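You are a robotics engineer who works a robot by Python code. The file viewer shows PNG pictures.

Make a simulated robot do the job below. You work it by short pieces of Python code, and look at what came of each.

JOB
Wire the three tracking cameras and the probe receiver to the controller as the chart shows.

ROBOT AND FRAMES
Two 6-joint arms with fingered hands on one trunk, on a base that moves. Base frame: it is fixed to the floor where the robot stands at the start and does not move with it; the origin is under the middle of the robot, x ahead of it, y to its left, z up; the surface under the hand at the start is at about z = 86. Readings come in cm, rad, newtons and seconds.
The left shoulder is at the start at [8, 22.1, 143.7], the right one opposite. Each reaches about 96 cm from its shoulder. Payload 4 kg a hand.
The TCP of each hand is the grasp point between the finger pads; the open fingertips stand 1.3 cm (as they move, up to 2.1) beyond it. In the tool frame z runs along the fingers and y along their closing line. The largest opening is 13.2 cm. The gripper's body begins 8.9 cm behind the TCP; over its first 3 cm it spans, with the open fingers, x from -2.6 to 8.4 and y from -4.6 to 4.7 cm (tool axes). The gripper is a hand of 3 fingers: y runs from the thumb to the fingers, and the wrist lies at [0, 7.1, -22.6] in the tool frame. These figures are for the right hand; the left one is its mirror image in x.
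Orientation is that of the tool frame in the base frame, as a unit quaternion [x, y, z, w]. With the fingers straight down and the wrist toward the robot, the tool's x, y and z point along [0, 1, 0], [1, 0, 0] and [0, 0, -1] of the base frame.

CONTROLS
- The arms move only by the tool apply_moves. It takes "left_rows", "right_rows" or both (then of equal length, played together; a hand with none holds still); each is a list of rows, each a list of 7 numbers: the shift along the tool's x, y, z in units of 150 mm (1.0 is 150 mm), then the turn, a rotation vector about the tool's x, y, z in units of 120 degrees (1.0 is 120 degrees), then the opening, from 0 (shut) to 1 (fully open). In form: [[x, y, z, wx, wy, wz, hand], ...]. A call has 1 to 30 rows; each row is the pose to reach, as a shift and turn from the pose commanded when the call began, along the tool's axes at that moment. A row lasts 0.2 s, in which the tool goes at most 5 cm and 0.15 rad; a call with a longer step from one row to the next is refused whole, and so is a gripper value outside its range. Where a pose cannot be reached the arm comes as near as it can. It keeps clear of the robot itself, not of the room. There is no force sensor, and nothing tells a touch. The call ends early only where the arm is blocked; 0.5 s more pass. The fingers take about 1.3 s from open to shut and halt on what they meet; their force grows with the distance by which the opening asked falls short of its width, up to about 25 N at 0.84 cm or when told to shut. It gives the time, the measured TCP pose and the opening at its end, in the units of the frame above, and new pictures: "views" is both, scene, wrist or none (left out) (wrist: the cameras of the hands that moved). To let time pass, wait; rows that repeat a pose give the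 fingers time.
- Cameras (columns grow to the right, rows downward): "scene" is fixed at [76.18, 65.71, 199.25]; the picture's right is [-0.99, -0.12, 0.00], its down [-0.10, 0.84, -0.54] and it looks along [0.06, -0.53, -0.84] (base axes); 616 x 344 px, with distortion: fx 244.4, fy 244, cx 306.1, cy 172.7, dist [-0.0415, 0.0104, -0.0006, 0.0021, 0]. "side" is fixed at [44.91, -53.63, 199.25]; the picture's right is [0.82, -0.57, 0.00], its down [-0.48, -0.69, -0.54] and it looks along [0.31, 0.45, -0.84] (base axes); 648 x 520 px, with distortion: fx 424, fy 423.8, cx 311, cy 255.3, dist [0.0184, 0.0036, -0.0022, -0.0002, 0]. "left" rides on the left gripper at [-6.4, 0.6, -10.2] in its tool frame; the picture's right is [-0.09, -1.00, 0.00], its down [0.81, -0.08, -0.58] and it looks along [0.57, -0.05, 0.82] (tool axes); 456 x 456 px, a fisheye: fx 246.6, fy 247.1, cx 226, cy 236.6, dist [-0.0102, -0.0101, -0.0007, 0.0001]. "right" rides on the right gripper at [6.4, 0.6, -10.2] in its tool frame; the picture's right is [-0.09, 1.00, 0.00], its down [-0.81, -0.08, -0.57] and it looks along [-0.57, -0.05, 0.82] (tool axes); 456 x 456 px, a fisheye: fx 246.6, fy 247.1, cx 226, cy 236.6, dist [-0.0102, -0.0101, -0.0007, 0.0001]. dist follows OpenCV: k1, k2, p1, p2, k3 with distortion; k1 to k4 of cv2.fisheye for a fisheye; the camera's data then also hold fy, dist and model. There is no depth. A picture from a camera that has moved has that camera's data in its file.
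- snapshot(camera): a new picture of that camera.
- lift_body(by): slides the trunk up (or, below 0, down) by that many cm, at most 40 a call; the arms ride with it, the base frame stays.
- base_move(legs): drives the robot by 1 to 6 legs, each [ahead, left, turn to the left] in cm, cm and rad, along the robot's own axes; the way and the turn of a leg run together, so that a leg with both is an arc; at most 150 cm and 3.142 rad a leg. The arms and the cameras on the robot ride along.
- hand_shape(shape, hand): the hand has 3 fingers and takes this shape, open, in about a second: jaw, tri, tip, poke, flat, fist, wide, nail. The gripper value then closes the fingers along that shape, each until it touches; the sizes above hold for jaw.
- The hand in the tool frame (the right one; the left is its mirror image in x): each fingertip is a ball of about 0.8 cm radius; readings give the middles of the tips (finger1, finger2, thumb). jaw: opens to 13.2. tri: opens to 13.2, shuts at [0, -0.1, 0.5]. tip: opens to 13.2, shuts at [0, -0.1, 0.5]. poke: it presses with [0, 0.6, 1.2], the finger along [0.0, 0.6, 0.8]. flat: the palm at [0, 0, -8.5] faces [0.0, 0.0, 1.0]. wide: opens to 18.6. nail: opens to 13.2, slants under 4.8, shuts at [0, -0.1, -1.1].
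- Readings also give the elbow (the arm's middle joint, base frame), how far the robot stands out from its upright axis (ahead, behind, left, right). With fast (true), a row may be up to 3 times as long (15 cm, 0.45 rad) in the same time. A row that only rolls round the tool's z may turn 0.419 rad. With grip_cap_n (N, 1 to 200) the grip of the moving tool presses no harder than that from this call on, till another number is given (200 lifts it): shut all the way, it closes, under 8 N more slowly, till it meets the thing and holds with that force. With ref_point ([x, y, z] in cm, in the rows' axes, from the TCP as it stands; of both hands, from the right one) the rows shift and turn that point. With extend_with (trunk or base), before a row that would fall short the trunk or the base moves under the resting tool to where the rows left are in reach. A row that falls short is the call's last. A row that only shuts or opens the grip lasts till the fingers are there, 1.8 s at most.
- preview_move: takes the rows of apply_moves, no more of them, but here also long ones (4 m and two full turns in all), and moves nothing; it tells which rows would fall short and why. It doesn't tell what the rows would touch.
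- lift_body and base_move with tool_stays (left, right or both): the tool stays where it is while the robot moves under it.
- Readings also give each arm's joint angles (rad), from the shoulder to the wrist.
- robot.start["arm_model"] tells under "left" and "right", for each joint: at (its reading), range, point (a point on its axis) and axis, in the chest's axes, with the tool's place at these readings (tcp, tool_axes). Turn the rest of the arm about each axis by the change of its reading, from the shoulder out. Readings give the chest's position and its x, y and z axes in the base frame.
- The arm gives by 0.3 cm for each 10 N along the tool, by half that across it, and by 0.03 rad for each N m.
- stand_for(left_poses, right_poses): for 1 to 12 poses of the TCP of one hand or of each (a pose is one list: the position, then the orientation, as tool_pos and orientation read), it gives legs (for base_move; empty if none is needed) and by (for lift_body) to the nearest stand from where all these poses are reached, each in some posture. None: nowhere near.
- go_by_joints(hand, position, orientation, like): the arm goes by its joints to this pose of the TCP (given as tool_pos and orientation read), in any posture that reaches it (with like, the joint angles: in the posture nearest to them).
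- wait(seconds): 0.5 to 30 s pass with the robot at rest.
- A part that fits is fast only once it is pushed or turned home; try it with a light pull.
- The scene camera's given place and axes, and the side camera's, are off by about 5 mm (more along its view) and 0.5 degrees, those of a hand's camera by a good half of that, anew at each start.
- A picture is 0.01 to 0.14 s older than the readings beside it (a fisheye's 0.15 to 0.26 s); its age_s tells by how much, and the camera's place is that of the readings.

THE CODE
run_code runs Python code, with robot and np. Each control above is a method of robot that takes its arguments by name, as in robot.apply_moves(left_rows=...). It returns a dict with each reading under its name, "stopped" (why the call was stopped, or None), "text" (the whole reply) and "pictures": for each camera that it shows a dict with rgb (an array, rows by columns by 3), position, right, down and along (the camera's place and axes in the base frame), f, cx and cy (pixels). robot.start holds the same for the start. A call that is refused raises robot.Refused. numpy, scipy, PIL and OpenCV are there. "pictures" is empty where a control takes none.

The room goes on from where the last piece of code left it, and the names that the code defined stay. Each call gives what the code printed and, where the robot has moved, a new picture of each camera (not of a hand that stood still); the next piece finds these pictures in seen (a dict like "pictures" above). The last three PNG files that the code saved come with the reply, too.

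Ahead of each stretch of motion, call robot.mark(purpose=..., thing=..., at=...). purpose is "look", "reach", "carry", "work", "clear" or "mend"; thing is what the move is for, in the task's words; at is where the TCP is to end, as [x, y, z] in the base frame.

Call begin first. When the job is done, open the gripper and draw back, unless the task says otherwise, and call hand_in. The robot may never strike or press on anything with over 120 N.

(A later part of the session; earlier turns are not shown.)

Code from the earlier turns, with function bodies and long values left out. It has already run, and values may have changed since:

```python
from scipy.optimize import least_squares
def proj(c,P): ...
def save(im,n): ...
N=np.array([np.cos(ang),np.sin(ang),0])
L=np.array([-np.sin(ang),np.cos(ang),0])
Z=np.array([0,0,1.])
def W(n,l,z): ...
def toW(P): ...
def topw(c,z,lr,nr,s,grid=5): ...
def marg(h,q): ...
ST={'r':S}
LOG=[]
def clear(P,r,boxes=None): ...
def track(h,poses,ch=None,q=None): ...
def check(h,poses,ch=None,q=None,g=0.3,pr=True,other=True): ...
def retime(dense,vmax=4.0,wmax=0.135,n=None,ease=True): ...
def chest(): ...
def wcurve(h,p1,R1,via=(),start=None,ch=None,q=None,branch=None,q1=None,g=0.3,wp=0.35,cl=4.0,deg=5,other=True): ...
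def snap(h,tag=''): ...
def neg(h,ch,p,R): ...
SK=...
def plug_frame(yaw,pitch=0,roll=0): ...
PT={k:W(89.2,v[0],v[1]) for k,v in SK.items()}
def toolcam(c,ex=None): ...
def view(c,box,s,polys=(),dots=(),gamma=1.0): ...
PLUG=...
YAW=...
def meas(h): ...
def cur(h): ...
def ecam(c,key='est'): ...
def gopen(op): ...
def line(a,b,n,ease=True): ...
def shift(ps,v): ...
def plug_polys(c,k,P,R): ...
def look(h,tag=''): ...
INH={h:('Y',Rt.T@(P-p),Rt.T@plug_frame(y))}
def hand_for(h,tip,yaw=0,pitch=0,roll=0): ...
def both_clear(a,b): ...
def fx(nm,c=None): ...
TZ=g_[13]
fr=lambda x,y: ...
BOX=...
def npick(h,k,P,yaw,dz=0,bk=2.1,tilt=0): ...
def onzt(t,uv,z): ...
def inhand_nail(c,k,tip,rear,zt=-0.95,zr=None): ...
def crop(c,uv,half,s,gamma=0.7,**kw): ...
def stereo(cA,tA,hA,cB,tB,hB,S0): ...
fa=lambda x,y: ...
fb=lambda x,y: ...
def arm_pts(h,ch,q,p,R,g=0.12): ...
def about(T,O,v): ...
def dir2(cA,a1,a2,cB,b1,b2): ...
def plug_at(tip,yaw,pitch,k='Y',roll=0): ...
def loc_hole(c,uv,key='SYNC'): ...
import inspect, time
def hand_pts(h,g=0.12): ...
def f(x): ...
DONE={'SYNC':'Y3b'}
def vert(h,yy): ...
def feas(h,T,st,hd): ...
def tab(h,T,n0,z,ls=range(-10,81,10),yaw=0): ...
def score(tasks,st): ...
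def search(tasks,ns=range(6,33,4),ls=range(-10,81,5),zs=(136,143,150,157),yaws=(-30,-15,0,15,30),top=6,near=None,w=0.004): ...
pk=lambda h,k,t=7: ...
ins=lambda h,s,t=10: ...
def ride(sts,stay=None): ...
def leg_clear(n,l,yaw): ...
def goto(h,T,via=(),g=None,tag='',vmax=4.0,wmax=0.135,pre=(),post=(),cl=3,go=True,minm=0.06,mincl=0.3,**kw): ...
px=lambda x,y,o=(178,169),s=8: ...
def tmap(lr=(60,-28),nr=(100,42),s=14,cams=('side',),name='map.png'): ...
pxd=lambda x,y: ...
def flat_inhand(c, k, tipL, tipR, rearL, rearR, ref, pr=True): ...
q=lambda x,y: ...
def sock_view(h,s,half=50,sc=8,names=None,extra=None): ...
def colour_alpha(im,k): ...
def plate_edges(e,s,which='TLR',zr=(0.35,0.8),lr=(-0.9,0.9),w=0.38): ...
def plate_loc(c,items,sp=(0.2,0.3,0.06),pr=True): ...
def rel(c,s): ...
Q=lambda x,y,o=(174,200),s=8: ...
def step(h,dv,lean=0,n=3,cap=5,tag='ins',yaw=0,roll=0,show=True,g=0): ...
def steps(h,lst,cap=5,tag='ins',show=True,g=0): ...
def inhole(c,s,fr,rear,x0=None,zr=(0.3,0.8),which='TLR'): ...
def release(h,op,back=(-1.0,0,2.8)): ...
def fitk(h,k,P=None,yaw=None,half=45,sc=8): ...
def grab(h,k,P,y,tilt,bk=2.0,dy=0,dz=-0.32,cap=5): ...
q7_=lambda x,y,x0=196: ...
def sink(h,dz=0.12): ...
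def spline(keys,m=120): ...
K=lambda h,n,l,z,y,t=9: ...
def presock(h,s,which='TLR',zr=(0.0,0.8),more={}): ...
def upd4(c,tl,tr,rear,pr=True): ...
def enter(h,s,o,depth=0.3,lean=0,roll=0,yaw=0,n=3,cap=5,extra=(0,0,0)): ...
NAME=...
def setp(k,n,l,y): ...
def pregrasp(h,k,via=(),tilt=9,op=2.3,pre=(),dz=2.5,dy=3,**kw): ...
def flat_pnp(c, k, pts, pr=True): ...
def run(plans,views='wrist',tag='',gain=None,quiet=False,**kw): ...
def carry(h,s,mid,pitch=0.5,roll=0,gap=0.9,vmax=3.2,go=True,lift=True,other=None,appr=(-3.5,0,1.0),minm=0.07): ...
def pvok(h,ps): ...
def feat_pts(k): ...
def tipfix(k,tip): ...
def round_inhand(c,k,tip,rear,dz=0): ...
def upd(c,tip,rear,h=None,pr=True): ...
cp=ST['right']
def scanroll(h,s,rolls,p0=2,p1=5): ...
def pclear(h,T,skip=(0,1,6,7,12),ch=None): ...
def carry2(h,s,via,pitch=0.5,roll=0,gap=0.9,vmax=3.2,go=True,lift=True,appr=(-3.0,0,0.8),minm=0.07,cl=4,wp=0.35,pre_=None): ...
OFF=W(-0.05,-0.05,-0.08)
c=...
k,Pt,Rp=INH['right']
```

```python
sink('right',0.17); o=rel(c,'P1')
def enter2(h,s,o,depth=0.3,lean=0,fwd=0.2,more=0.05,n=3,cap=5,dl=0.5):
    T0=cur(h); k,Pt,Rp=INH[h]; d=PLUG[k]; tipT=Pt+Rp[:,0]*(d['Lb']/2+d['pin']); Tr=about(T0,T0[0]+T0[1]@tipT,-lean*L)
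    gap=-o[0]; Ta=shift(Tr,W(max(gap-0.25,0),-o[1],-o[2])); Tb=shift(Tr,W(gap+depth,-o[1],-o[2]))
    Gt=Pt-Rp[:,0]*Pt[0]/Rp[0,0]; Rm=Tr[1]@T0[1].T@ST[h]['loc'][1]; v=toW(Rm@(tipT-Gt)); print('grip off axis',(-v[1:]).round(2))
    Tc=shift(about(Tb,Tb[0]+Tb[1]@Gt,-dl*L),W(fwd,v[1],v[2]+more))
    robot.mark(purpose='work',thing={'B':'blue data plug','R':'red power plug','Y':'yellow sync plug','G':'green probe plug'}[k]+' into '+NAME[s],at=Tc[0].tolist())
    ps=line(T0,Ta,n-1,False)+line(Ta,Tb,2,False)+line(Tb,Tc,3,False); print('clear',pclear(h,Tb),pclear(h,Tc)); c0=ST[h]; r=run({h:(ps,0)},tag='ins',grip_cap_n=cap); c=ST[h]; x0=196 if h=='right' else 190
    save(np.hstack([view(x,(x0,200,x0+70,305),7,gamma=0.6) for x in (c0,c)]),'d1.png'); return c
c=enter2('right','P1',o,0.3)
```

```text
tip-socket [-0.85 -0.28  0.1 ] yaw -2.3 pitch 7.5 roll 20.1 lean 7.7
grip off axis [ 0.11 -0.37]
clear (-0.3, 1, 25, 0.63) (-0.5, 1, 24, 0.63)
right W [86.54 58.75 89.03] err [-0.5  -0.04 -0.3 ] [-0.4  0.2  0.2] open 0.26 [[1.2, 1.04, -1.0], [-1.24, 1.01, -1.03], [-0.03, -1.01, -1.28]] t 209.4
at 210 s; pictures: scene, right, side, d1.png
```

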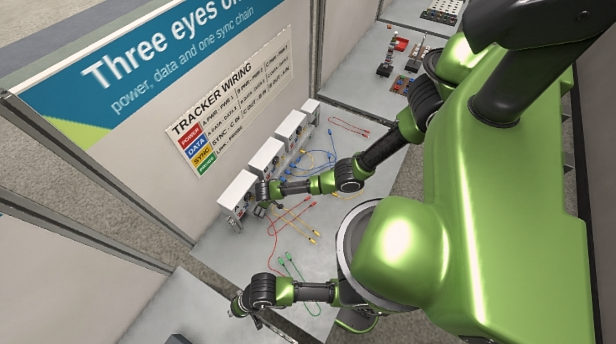

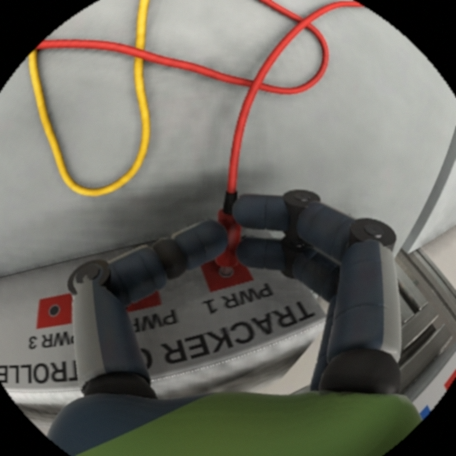

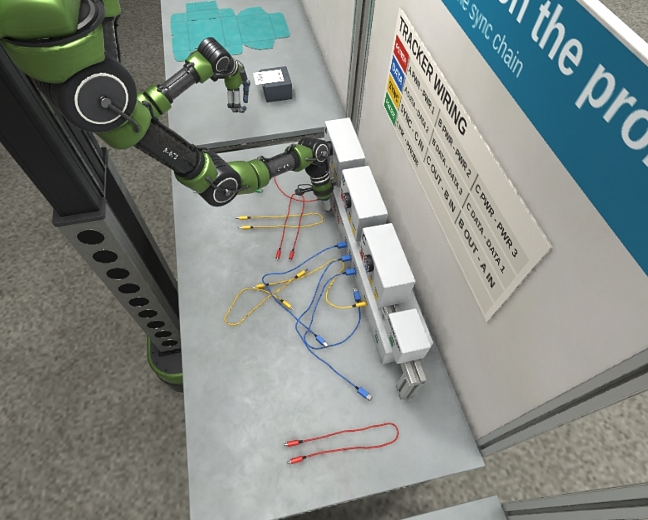

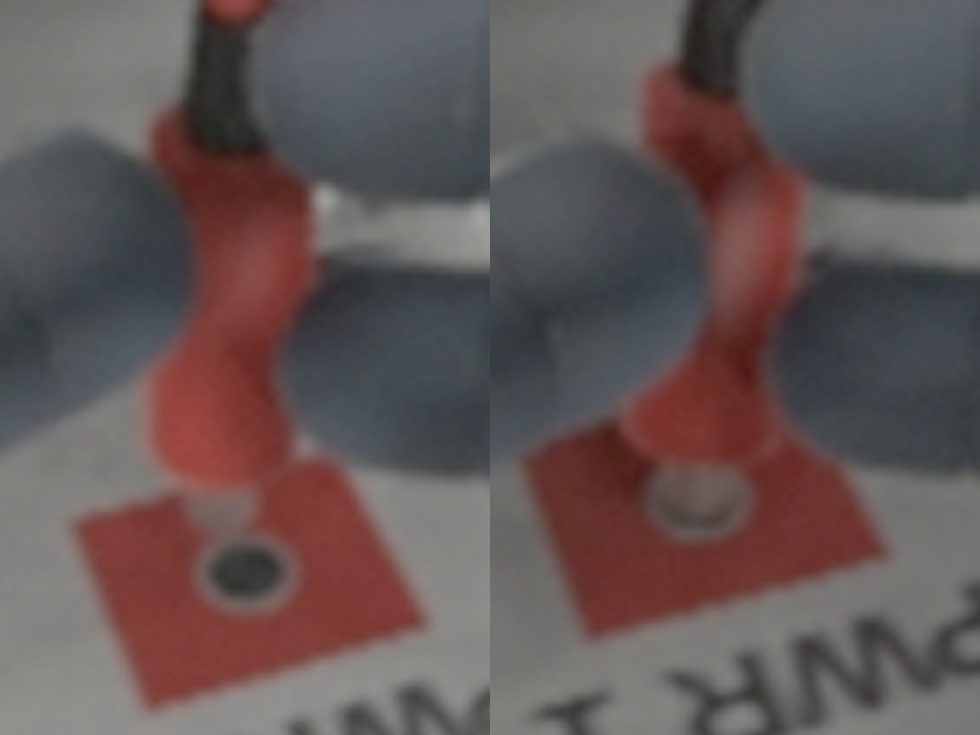

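```python
def inhole(c,s,fr,rear,x0=None,zr=(0.3,0.8),which='TLR'):
    h=c['name']; x0=x0 or (196 if h=='right' else 190); q=lambda u:np.array([x0+(u[0]%490)/7,200+u[1]/7]); fr,rear=q(fr),q(rear)
    e=plate_loc(c,{s:dict(which=which,zr=zr)}); k=SK[s][2]; d=PLUG[k]; S=PT[s]; a=d['Lb']/2; p,Rh=c['loc']; ro=np.degrees(np.arcsin((Rh@INH[h][2])[2,1])) if d['round'] else ROLL.get(s,0)
    F=np.array([[a,0,d['t']/2-0.03],[-a,0,d['t']/2-0.03]]) if not d['round'] else np.array([[a-0.03,0,d['t']/2-0.05],[-a,0,0.33]])
    def f(x): R=plug_frame(x[1],x[2],ro); return S-R[:,0]*(x[0]+a),R
    o=least_squares(lambda x:(proj(e,F@f(x)[1].T+f(x)[0])-[fr,rear]).ravel(),[0.5,0,0]); P,R=f(o.x); G=P-R[:,0]*0.65
    print('gap %.2f yaw %.1f pitch %.1f'%tuple(o.x),'res',o.fun.round(1),'mid in tool',(Rh.T@(P-p)).round(2),'was',INH[h][1].round(2),'grip off axis',toW(G-S)[1:].round(2))
    save(view(c,(x0,200,x0+70,305),7,gamma=0.6,polys=plug_polys(e,k,P,R)),'d2.png') if d['round'] else None; return o.x
ROLL={}
x=inhole(c,'P1',(700,466),(712,99))
```

```text
loc-cmd [-0.49  0.02 -0.27] loc-meas [0.01 0.06 0.03] res {'T': 0.01, 'L': 0.01, 'R': 0.01}
gap 0.50 yaw -11.9 pitch 28.4 res [ 0.5 -1.3 -0.1  1.2] mid in tool [-1.13 -0.22  0.19] was [-0.67 -0.1  -0.73] grip off axis [ 0.44 -1.17]
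at 210 s; pictures: d2.png
```

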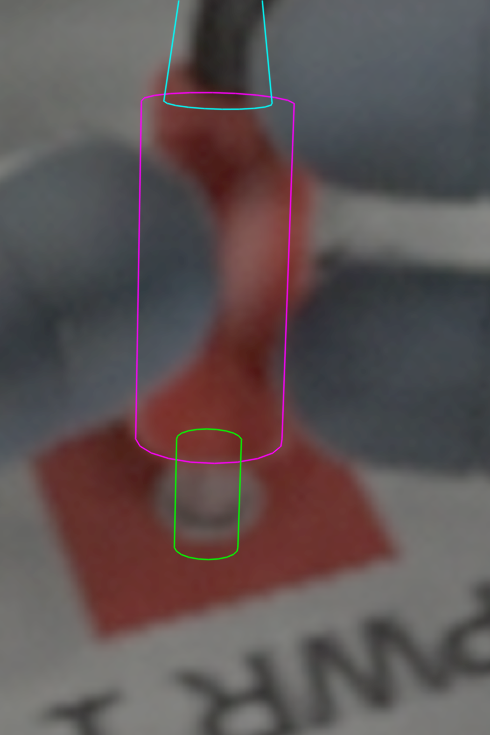

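```python
c=steps('right',[((-0.15,-0.08,0.2),0,1),((0.0,-0.15,0.35),0.5,3)])
```

```text
clear (-0.2, 1, 24, 0.61)
right W [86.61 58.55 89.73] err [-0.29 -0.01 -0.15] [-0.1  0.   0.1] open 0.26 [[1.2, 1.04, -1.0], [-1.28, 0.87, -0.97], [-0.01, -1.02, -1.21]] t 211.0
at 211 s; pictures: scene, right, side, d1.png
```

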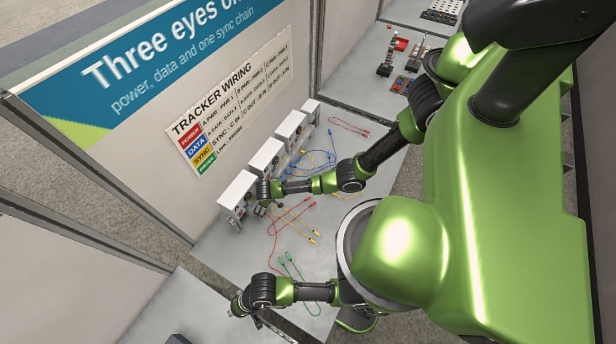

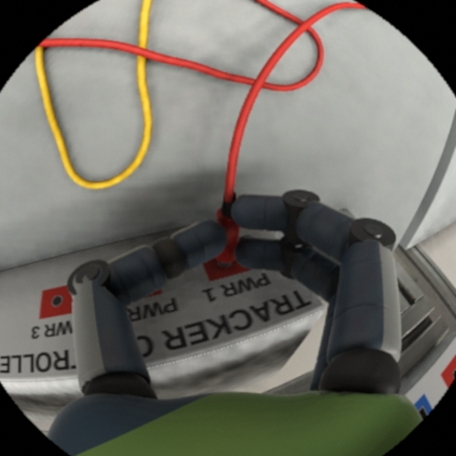

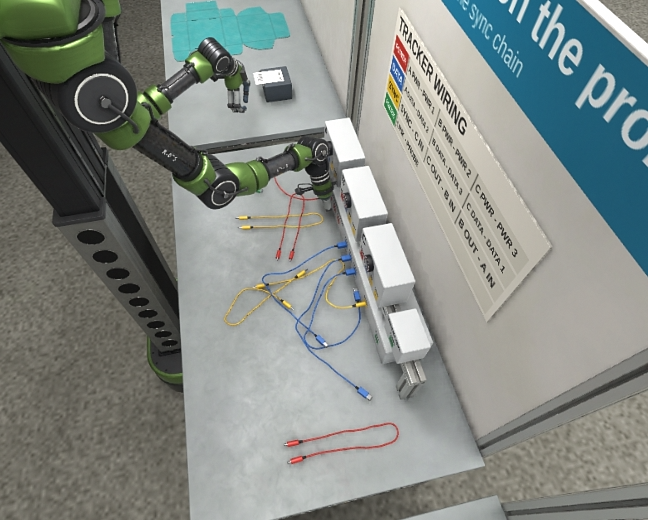

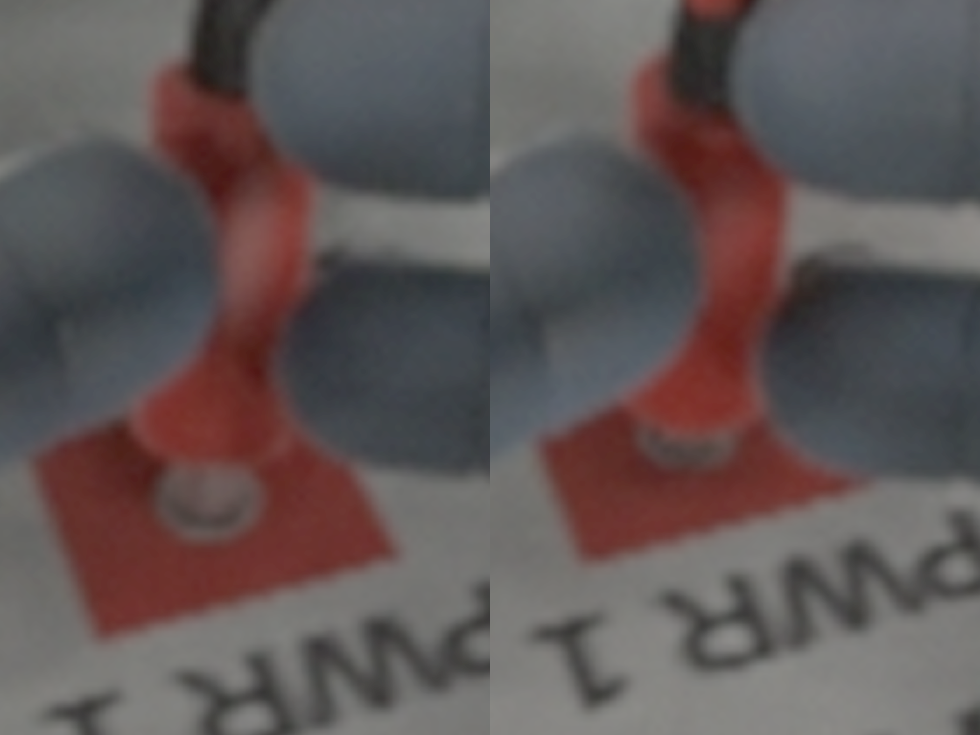

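```python
def rim_px(cam,P,R,k,left=True):
    d=PLUG[k]; a=d['Lb']/2; th=np.linspace(0,2*np.pi,180); rr=d['w']/2-0.04
    U=proj(cam,P+np.stack([-a+0.03+0*th,rr*np.cos(th),rr*np.sin(th)],1)@R.T); F=proj(cam,P+np.stack([a-0.03+0*th,rr*np.cos(th),rr*np.sin(th)],1)@R.T)
    dr=np.array([-0.6 if left else 0.6,-0.8]); w=np.exp((U@dr-(U@dr).max())*8); w2=np.exp((F[:,1]-F[:,1].max())*8)
    return (F*w2[:,None]).sum(0)/w2.sum(),(U*w[:,None]).sum(0)/w.sum()
def inhole_r(c,s,fr,cor,zr=(0.3,0.8),which='TLR',hole=None):
    h=c['name']; x0=196 if h=='right' else 190; fr,cor=q7_(*fr,x0),q7_(*cor,x0); e=plate_loc(c,{s:dict(which=which,zr=zr)}); k=SK[s][2]; d=PLUG[k]; S=PT[s]; a=d['Lb']/2; p,Rh=c['loc']
    def f(x): R=plug_frame(x[1],x[2]); return S-R[:,0]*(x[0]+a),R
    def res(x):
        F,U=rim_px(e,*f(x),k,h=='right'); return np.r_[(F-fr)*[0.3,1],U-cor]
    o=least_squares(res,[0.5,0,0],diff_step=None,x_scale=[.1,1,1]); P,R=f(o.x); G=P-R[:,0]*0.65
    print('gap %.2f yaw %.1f pitch %.1f'%tuple(o.x),'res',o.fun.round(1),'mid in tool',(Rh.T@(P-p)).round(2),'grip off axis',toW(G-S)[1:].round(2))
    save(view(c,(x0,200,x0+70,305),7,gamma=0.6,polys=plug_polys(e,k,P,R)),'d2.png'); return o.x
I0=round_inhand(cp,'R',q7_(716,527),q7_(724,184),dz=0.03); print([((u-[196,200])*7).round(0) for u in rim_px(toolcam(cp),I0[1],I0[2],'R')],'seen (226,497) (158,128)')
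cs_=[x for x in LOG if x['name']=='right' and x.get('tag')=='ins']
inhole_r(cs_[-2],'P1',(210,466),(160,72)); x=inhole_r(c,'P1',(693,433),(645,64),which='TR',zr=(0.2,0.8))
```

```text
len 3.30 of 3.25 mid [-0.71 -0.06 -0.81] dir [-0.989 -0.103  0.103]
[array([228., 487.]), array([170., 132.])] seen (226,497) (158,128)
loc-cmd [-0.49  0.02 -0.27] loc-meas [0.01 0.06 0.03] res {'T': 0.01, 'L': 0.01, 'R': 0.01}
gap 0.84 yaw -5.5 pitch 11.1 res [ 0.3 -2.1  0.1  1.8] mid in tool [-0.67 -0.13 -0.34] grip off axis [ 0.26 -0.54]
loc-cmd [-0.34  0.09 -0.17] loc-meas [-0.05  0.1  -0.02] res {'T': 0.0, 'R': 0.0}
gap 0.40 yaw -7.8 pitch 14.5 res [ 0.1 -1.5  0.1  1.4] mid in tool [-1.   -0.23  0.41] grip off axis [ 0.31 -0.59]
at 211 s; pictures: d2.png
```

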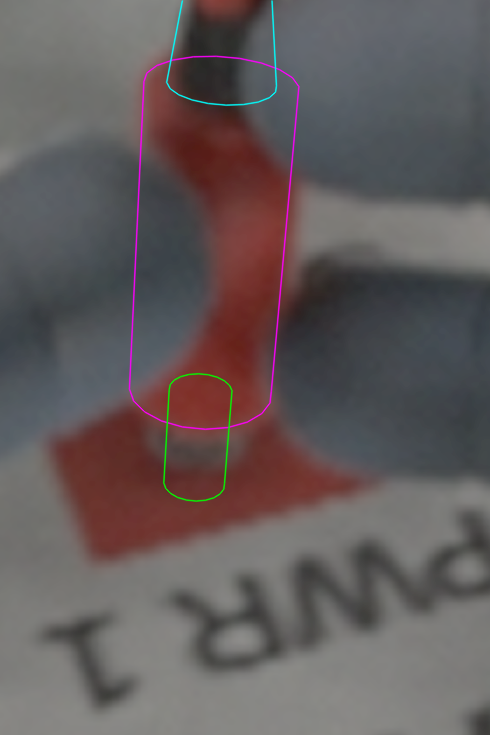

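```python
PLUG['R'].update(Lb=2.72,pin=0.85)
c=steps('right',[((0.6,-0.03,0.08),1.5,3)])
```

```text
clear (-0.6, 1, 24, 0.63)
right W [87.09 58.6  89.76] err [-0.42  0.07 -0.21] [ 0.   0.3 -0. ] open 0.29 [[1.24, 1.01, -1.09], [-1.2, 0.74, -1.16], [-0.01, -1.02, -1.21]] t 212.1
at 212 s; pictures: scene, right, side, d1.png
```

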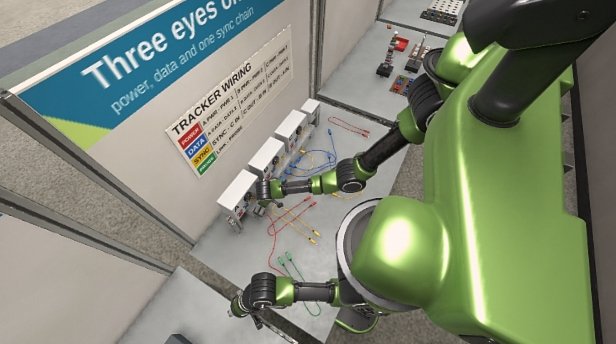

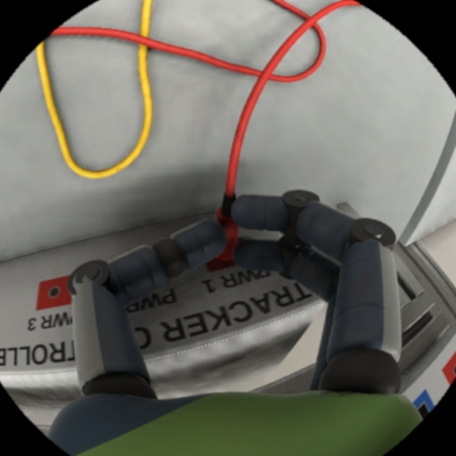

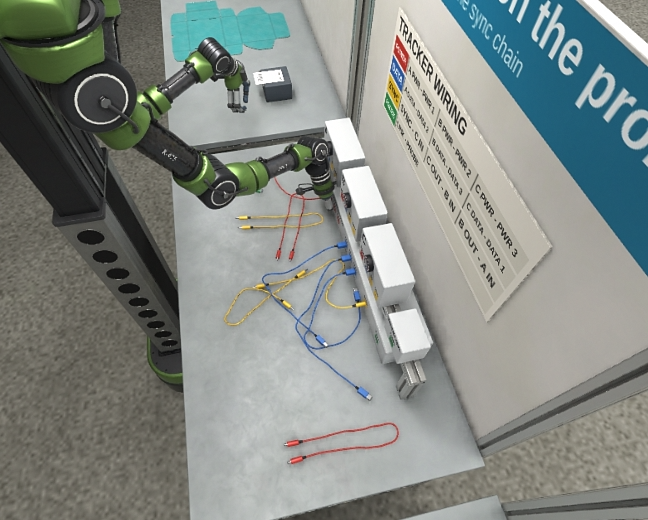

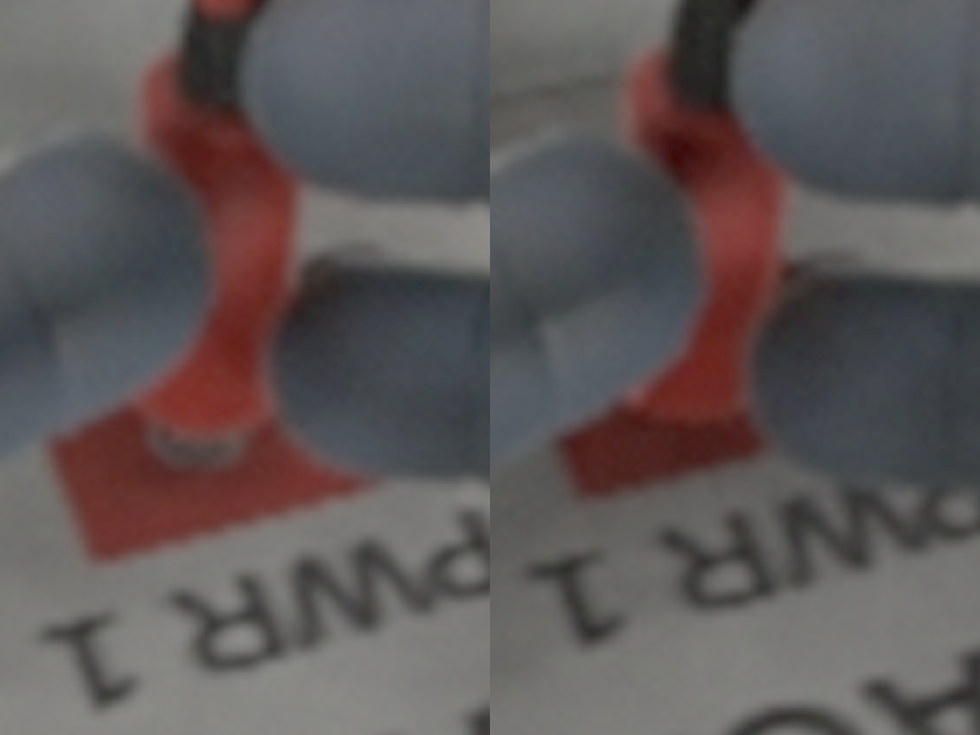

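```python
robot.mark(purpose='work',thing='press home and light pull, PWR 1',at=(cur('right')[0]-0.8*N).tolist())
c=steps('right',[((0.33,0,0.0),1.0,2),((0,0,0),0,2),((-1.1,0,-0.15),0,3)])
```

```text
clear (0.4, 1, 24, 0.63)
right W [86.79 58.58 89.85] err [0.03 0.05 0.03] [ 0.1  0.  -0.2] open 0.2 [[1.24, 0.76, -1.22], [-1.2, 0.74, -1.16], [-0.01, -0.99, -1.37]] t 214.0
at 214 s; pictures: scene, right, side, d1.png
```

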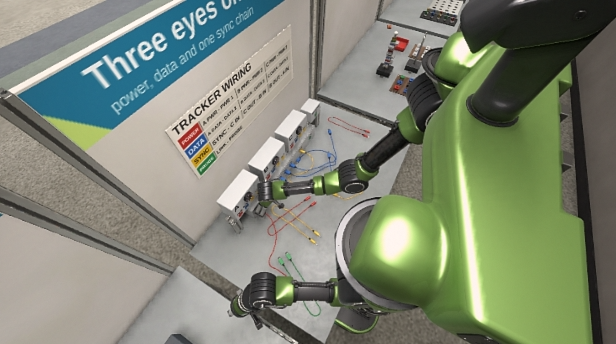

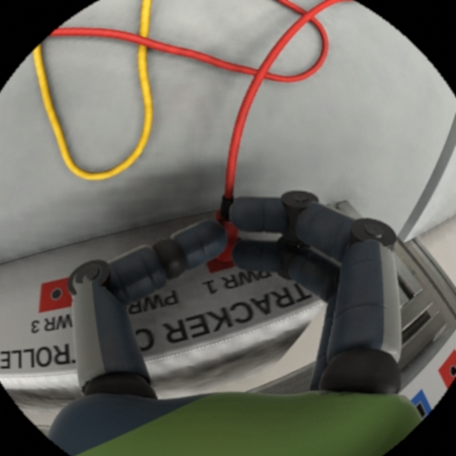

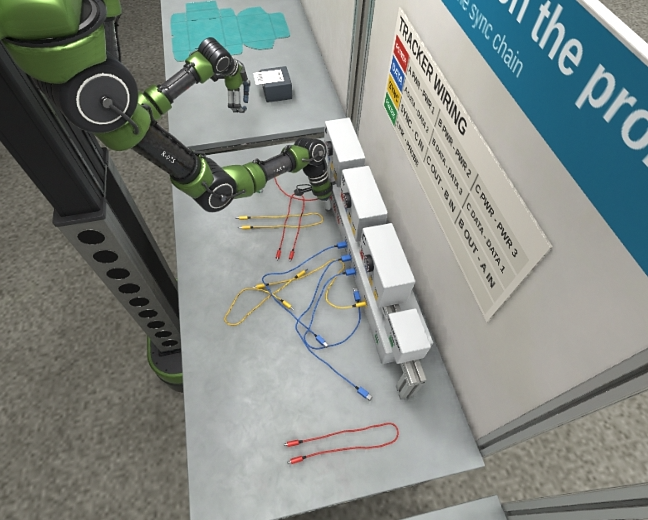

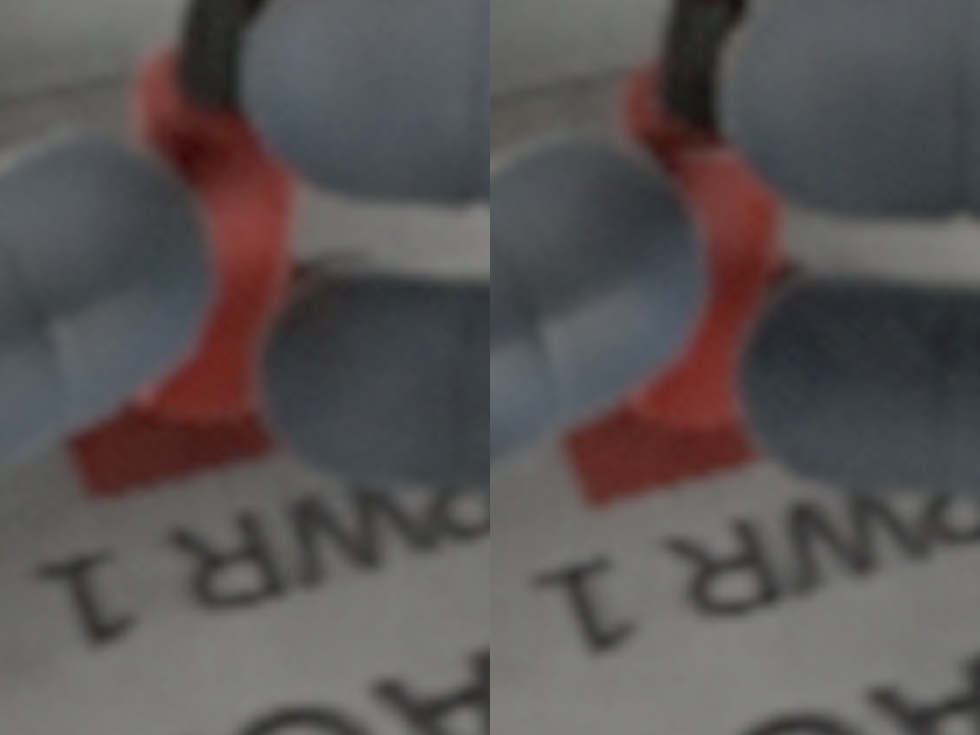

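```python
up=release('right',2.0,back=(-1.5,-0.9,2.7)); time.sleep(0.3); c=look('right'); c['meas']=meas('right')
e=plate_loc(c,{'P1':dict(which='TLR',zr=(0.3,0.8))}); P_,R_=plug_at(PT['P1']+N*PLUG['R']['pin'],0,0,'R')
save(np.hstack([view(c,(196,200,266,285),10,gamma=0.6),view(c,(196,200,266,285),10,gamma=0.6,polys=plug_polys(e,'R',P_,R_)[:1])]),'d1.png')
```

```text
right W [86.77 58.65 89.73] err [ 0.02  0.12 -0.09] [-0.   0.1  0. ] open 2.05  t 215.2
loc-cmd [ 0.04  0.06 -0.11] loc-meas [ 0.1   0.01 -0.01] res {'T': -0.0, 'L': -0.0, 'R': -0.0}
at 215 s; pictures: scene, right, side, d1.png
```

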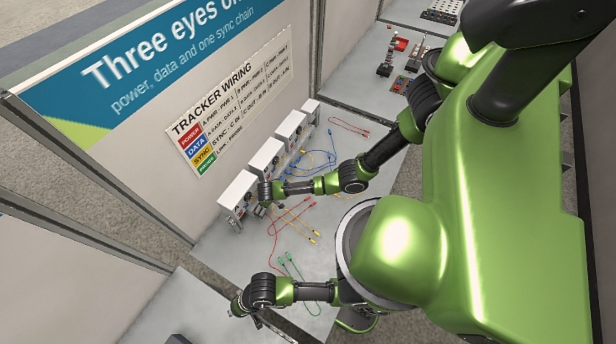

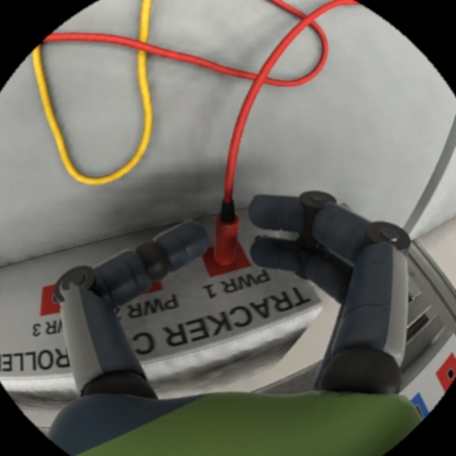

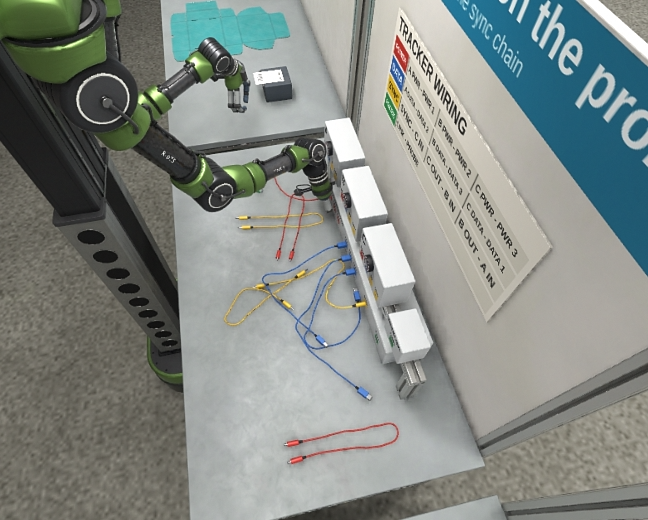

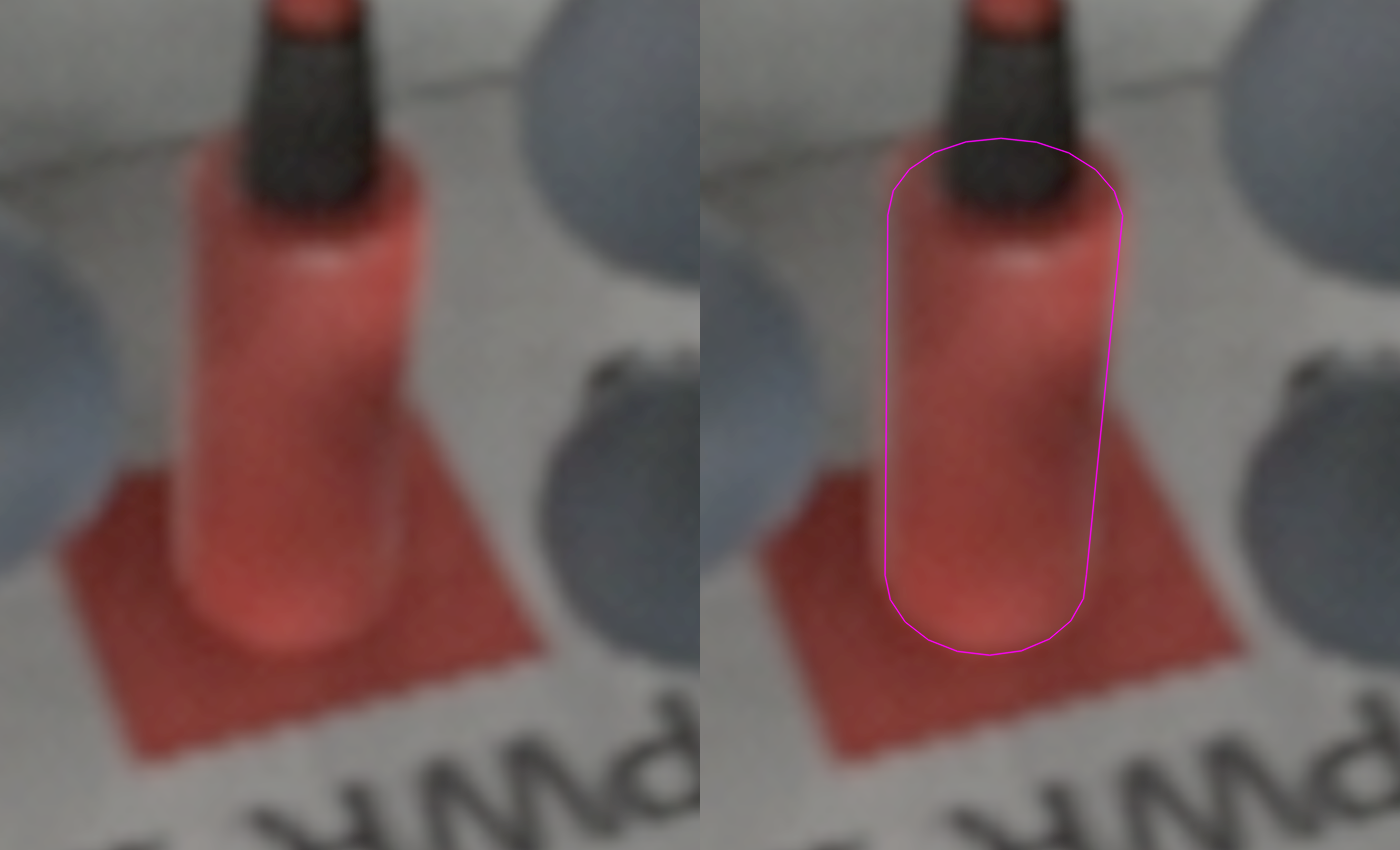

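```python
DONE['P1']='R1b'; ch=chest()
TR=K('right',72,14,104,10,8)
TL=shift(npick('left','R',PT['R2b'],YAW['R2b'],2.5,2.0,4),-OFF); TL=about(TL,TL[0],-3*Z)
b=up+retime(wcurve('right',*TR,via=[W(76,52,102)],start=up[-1],q1=neg('right',ch,*TR),g=0.17,cl=3,other=False),4.2)
a=retime(wcurve('left',*TL,via=[W(70,70,104),W(69,46,98)],q1=neg('left',ch,*TL),g=0.2,other=False),4.0)
n=max(len(b),len(a)+5); a=[cur('left')]*(n-len(a))+a; b=b+[b[-1]]*(n-len(b))
d1=check('left',a,other=False); d2=check('right',b,other=False); bc=both_clear(a,b); print(bc)
if min(d1['marg'],d2['marg'])>0.08 and bc>3 and d2['clear'][0]>0:
    robot.mark(purpose='reach',thing='red power plug',at=TL[0].tolist())
    r=run({'left':(a,gopen(1.9)),'right':(b,None)},tag='preR2b'); P,y=fitk('left','R2b')
```

```text
left {'n': 22, 'marg': np.float64(0.34), 'at': 0, 'jstep': np.float64(0.12), 'clear': (2.5, 8, 6), 'cat': 21, 'other': None, 'qend': [-0.94, 0.02, 1.41, -0.36, -0.8, -2.45]}
right {'n': 22, 'marg': np.float64(0.36), 'at': 6, 'jstep': np.float64(0.16), 'clear': (1.0, 1, 24), 'cat': 0, 'other': None, 'qend': [0.42, -0.21, 2.05, -0.51, -1.34, -2.12]}
14.6
left W [68.33 42.   88.76] err [-0.05  0.    0.24] [ 0.1  0.  -0.1] open 1.99  t 220.9
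right W [ 72.16  14.   102.74] err [ 0.01 -0.03 -0.17] [ 0.1 -0.2  0.1] open 2.06  t 220.9
plug moved by [-0.01 -0.02] yaw -112.4 rms 0.201 1054
crop origin 188 169 scale 8
at 221 s; pictures: scene, right, left, side, d1.png
```

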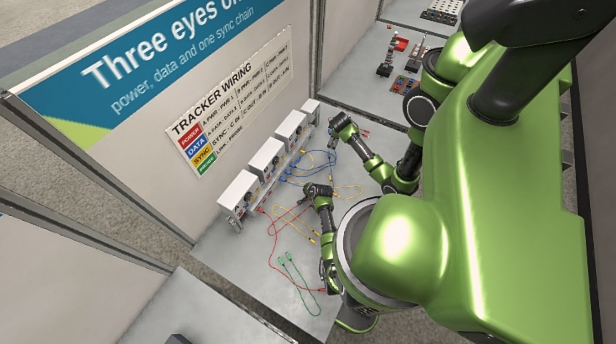

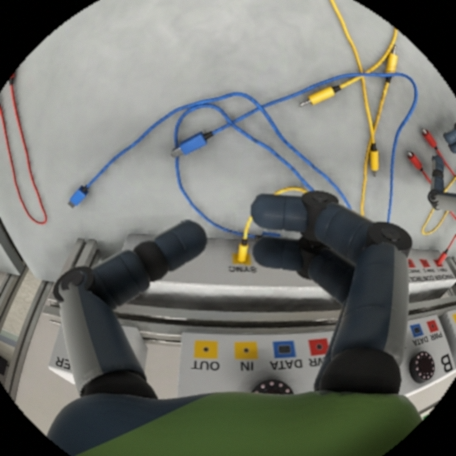

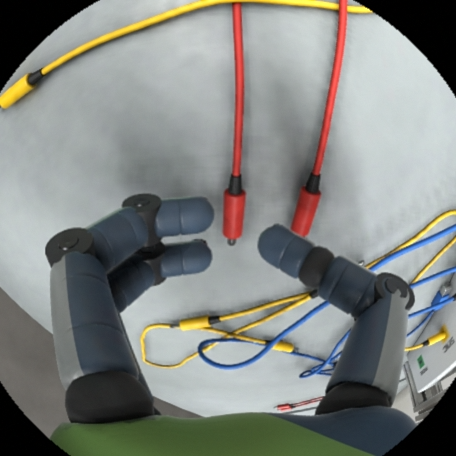

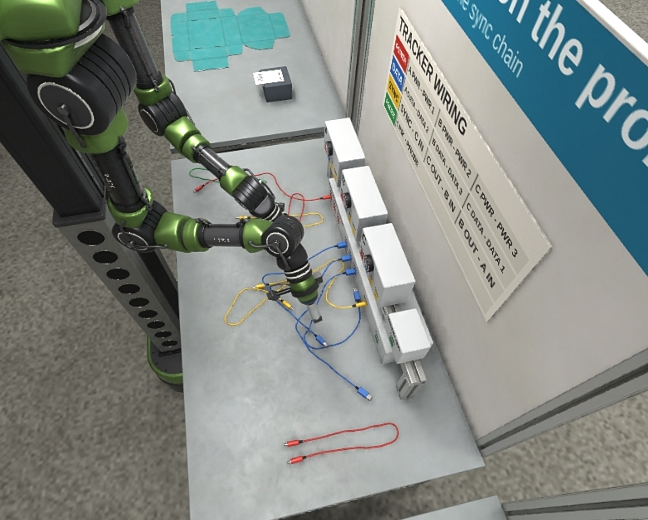

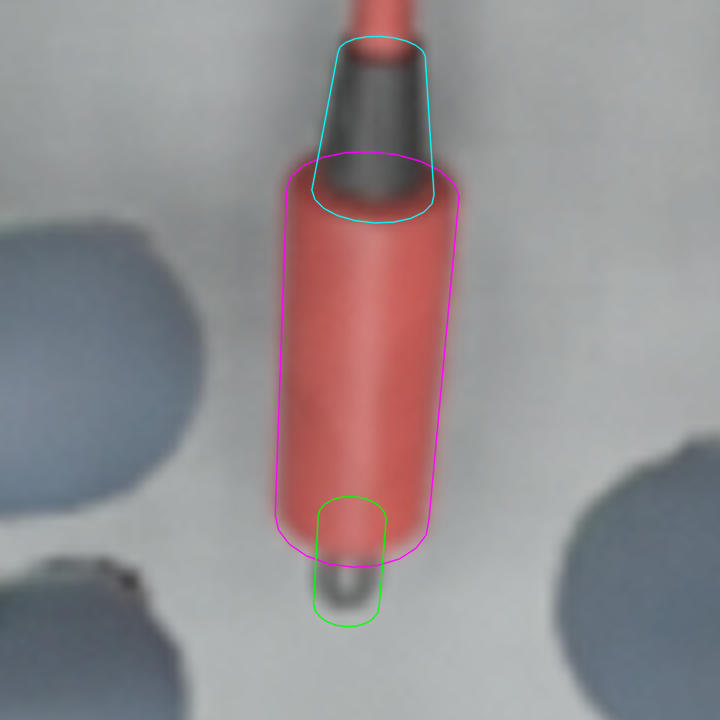

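```python
for nm in ('steps','presock','enter','enter2','grab','inhole','inhole_r'):
    exec(inspect.getsource(globals()[nm]).replace("196 if h=='right' else 190","196"),globals()) if False else None
import types
def patch(nm,old,new):
    f=globals()[nm]; c_=f.__code__; f.__code__=c_.replace(co_consts=tuple(new if (x==old and type(x)==type(old)) else x for x in c_.co_consts))
for nm in ('steps','presock','enter','enter2','grab','inhole','inhole_r'): patch(nm,190,196)
cg=grab('left','R2b',P-plug_frame(y)[:,0]*0.05,y,4,dy=3,dz=-0.36)
```

```text
0.56
left W [68.27 42.24 85.87] err [-0.11  0.21  0.2 ] [ 0.1 -0.   0. ] open 2.0  t 222.4
left W [68.25 42.24 85.85] err [-0.13  0.21  0.18] [ 0.1 -0.   0. ] open 0.54 [[-1.24, 1.11, -1.01], [1.19, 1.14, -1.02], [-0.01, -1.17, -1.22]] t 223.6
at 224 s; pictures: scene, left, side, d1.png
```

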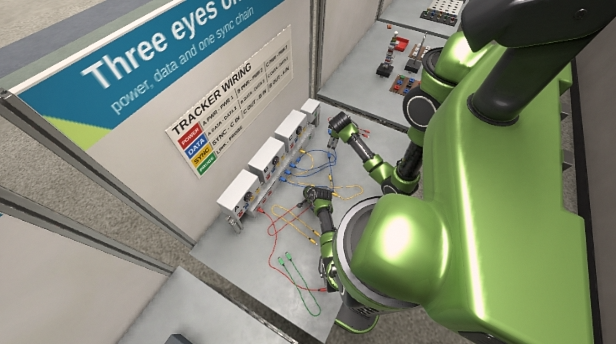

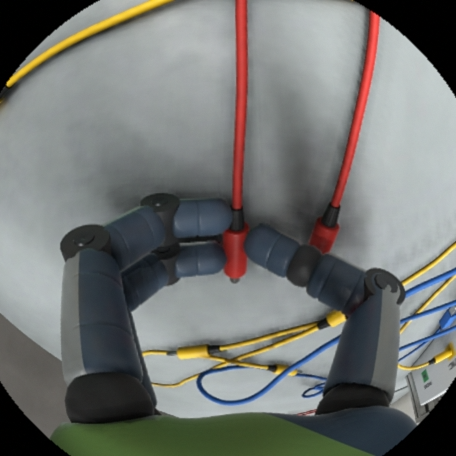

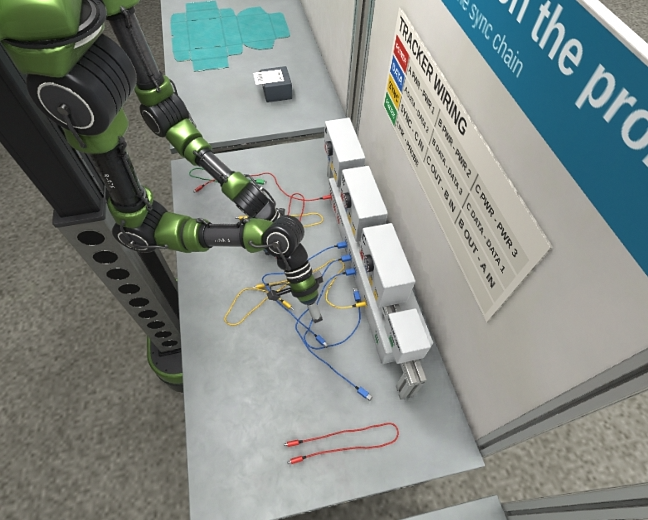

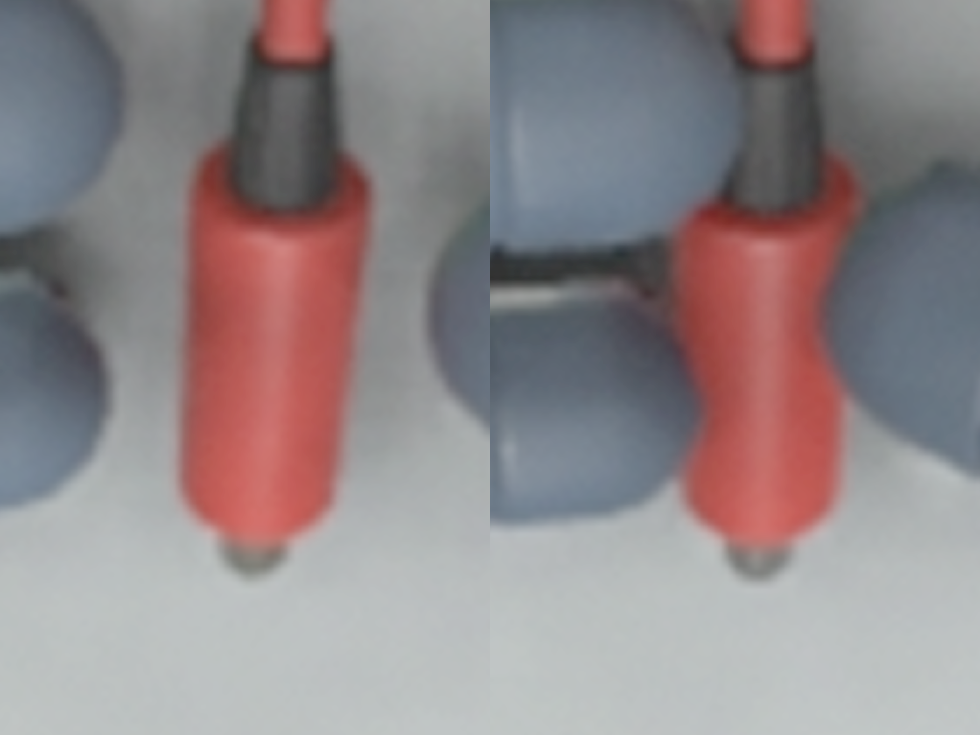

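```python
INH['left']=round_inhand(cg,'R',q7_(758,581),q7_(772,214))
scanroll('left','P3',(-35,-25,-15,0,15),3,6)
carry2('left','P3',[W(72,41,91.5),W(77,46,91.5)],pitch=3,roll=-25,go=False)
```

```text
len 3.45 of 3.32 mid [ 0.88 -0.13 -0.8 ] dir [ 0.994 -0.089  0.068]
-35 (-0.5, 6, 36, 0.71) (-0.3, 6, 36, 0.7)
-25 (0.1, 1, 25, 0.65) (-0.2, 1, 25, 0.65)
-15 (-0.0, 1, 24, 0.53) (-0.3, 1, 24, 0.52)
0 (-1.1, 5, 36, -0.08) None
15 None None
left {'n': 24, 'marg': np.float64(0.55), 'at': 2, 'jstep': np.float64(0.11), 'clear': (0.5, 8, 6), 'cat': 0, 'other': np.float64(14.3), 'qend': [-0.55, 0.35, 1.0, -0.31, -1.35, -0.99]}
at face (0.0, 1, 25, 0.65) lean 6.6
NOT RUN [([68.0, 42.0, 86.0], 0.58), ([68.0, 42.0, 88.0], 0.55), ([69.0, 42.0, 89.0], 0.64), ([71.0, 42.0, 91.0], 0.81), ([72.0, 42.0, 91.0], 0.98), ([73.0, 43.0, 90.0], 0.91), ([75.0, 44.0, 90.0], 0.84), ([76.0, 45.0, 91.0], 0.76), ([78.0, 46.0, 91.0], 0.69), ([80.0, 47.0, 91.0], 0.63), ([82.0, 48.0, 91.0], 0.59), ([84.0, 48.0, 89.0], 0.63)]
at 224 s; pictures: none, as the robot has not moved
```

```python
if carry2('left','P3',[W(72,41,92),W(77,46,92)],pitch=3,roll=-20): c=presock('left','P3')
```

```text
left {'n': 24, 'marg': np.float64(0.53), 'at': 21, 'jstep': np.float64(0.11), 'clear': (0.5, 8, 6), 'cat': 0, 'other': np.float64(14.1), 'qend': [-0.58, 0.39, 0.95, -0.38, -1.4, -0.95]}
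at face (-0.0, 1, 24, 0.6) lean 6.7
left W [85.2  48.34 89.04] err [-0.21  0.24  0.04] [ 0.1  0.1 -0.3] open 0.0 [[-1.16, 0.6, -1.09], [1.17, 0.63, -1.13], [0.06, -0.8, -1.19]] t 229.0
loc-cmd [-0.07  0.07 -0.14] loc-meas [ 0.04 -0.05 -0.16] res {'T': 0.01, 'L': 0.03, 'R': 0.03}
tip-socket [-1.03  0.23 -0.04] yaw -0.2 pitch 2.9 roll -19.9 lean 6.6
at 229 s; pictures: scene, left, side, d1.png
```

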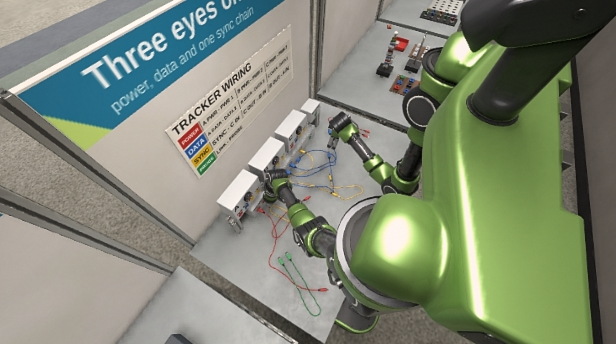

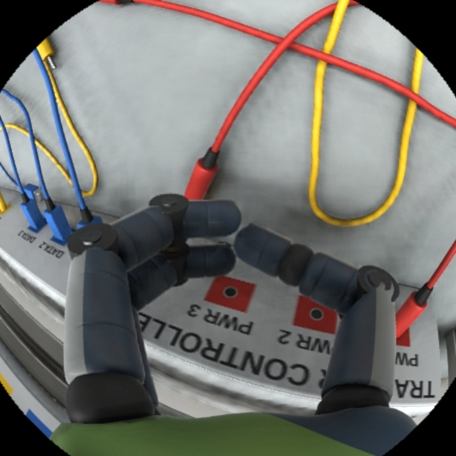

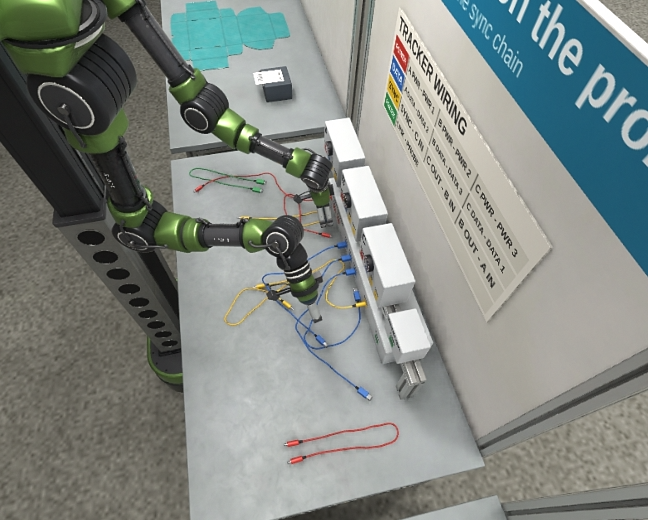

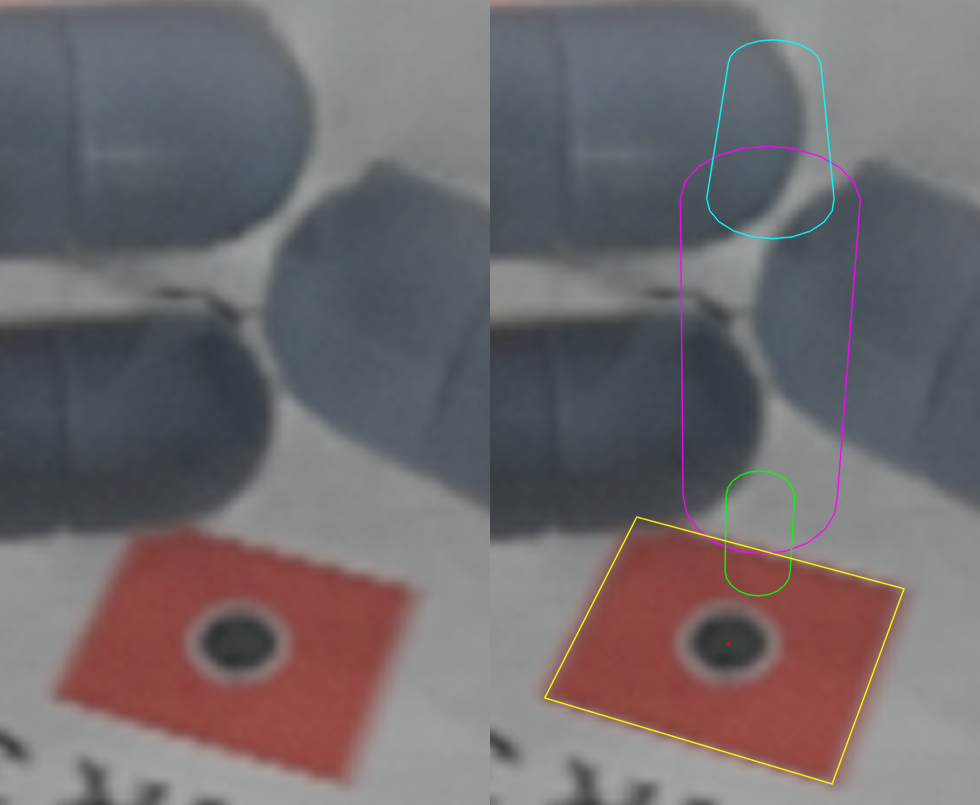

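```python
MISH=['R2b slipped out on the carry to PWR 3, fell ~4 cm to the table']
e=ecam(c,'loc'); save(np.hstack([topw(e,TZ+0.6,(56,36),(91,72),36,grid=1),topw(fx('side',snap('side')),TZ+0.6,(56,36),(91,72),36,grid=1)]),'d1.png')
```

```text
at 229 s; pictures: d1.png
```

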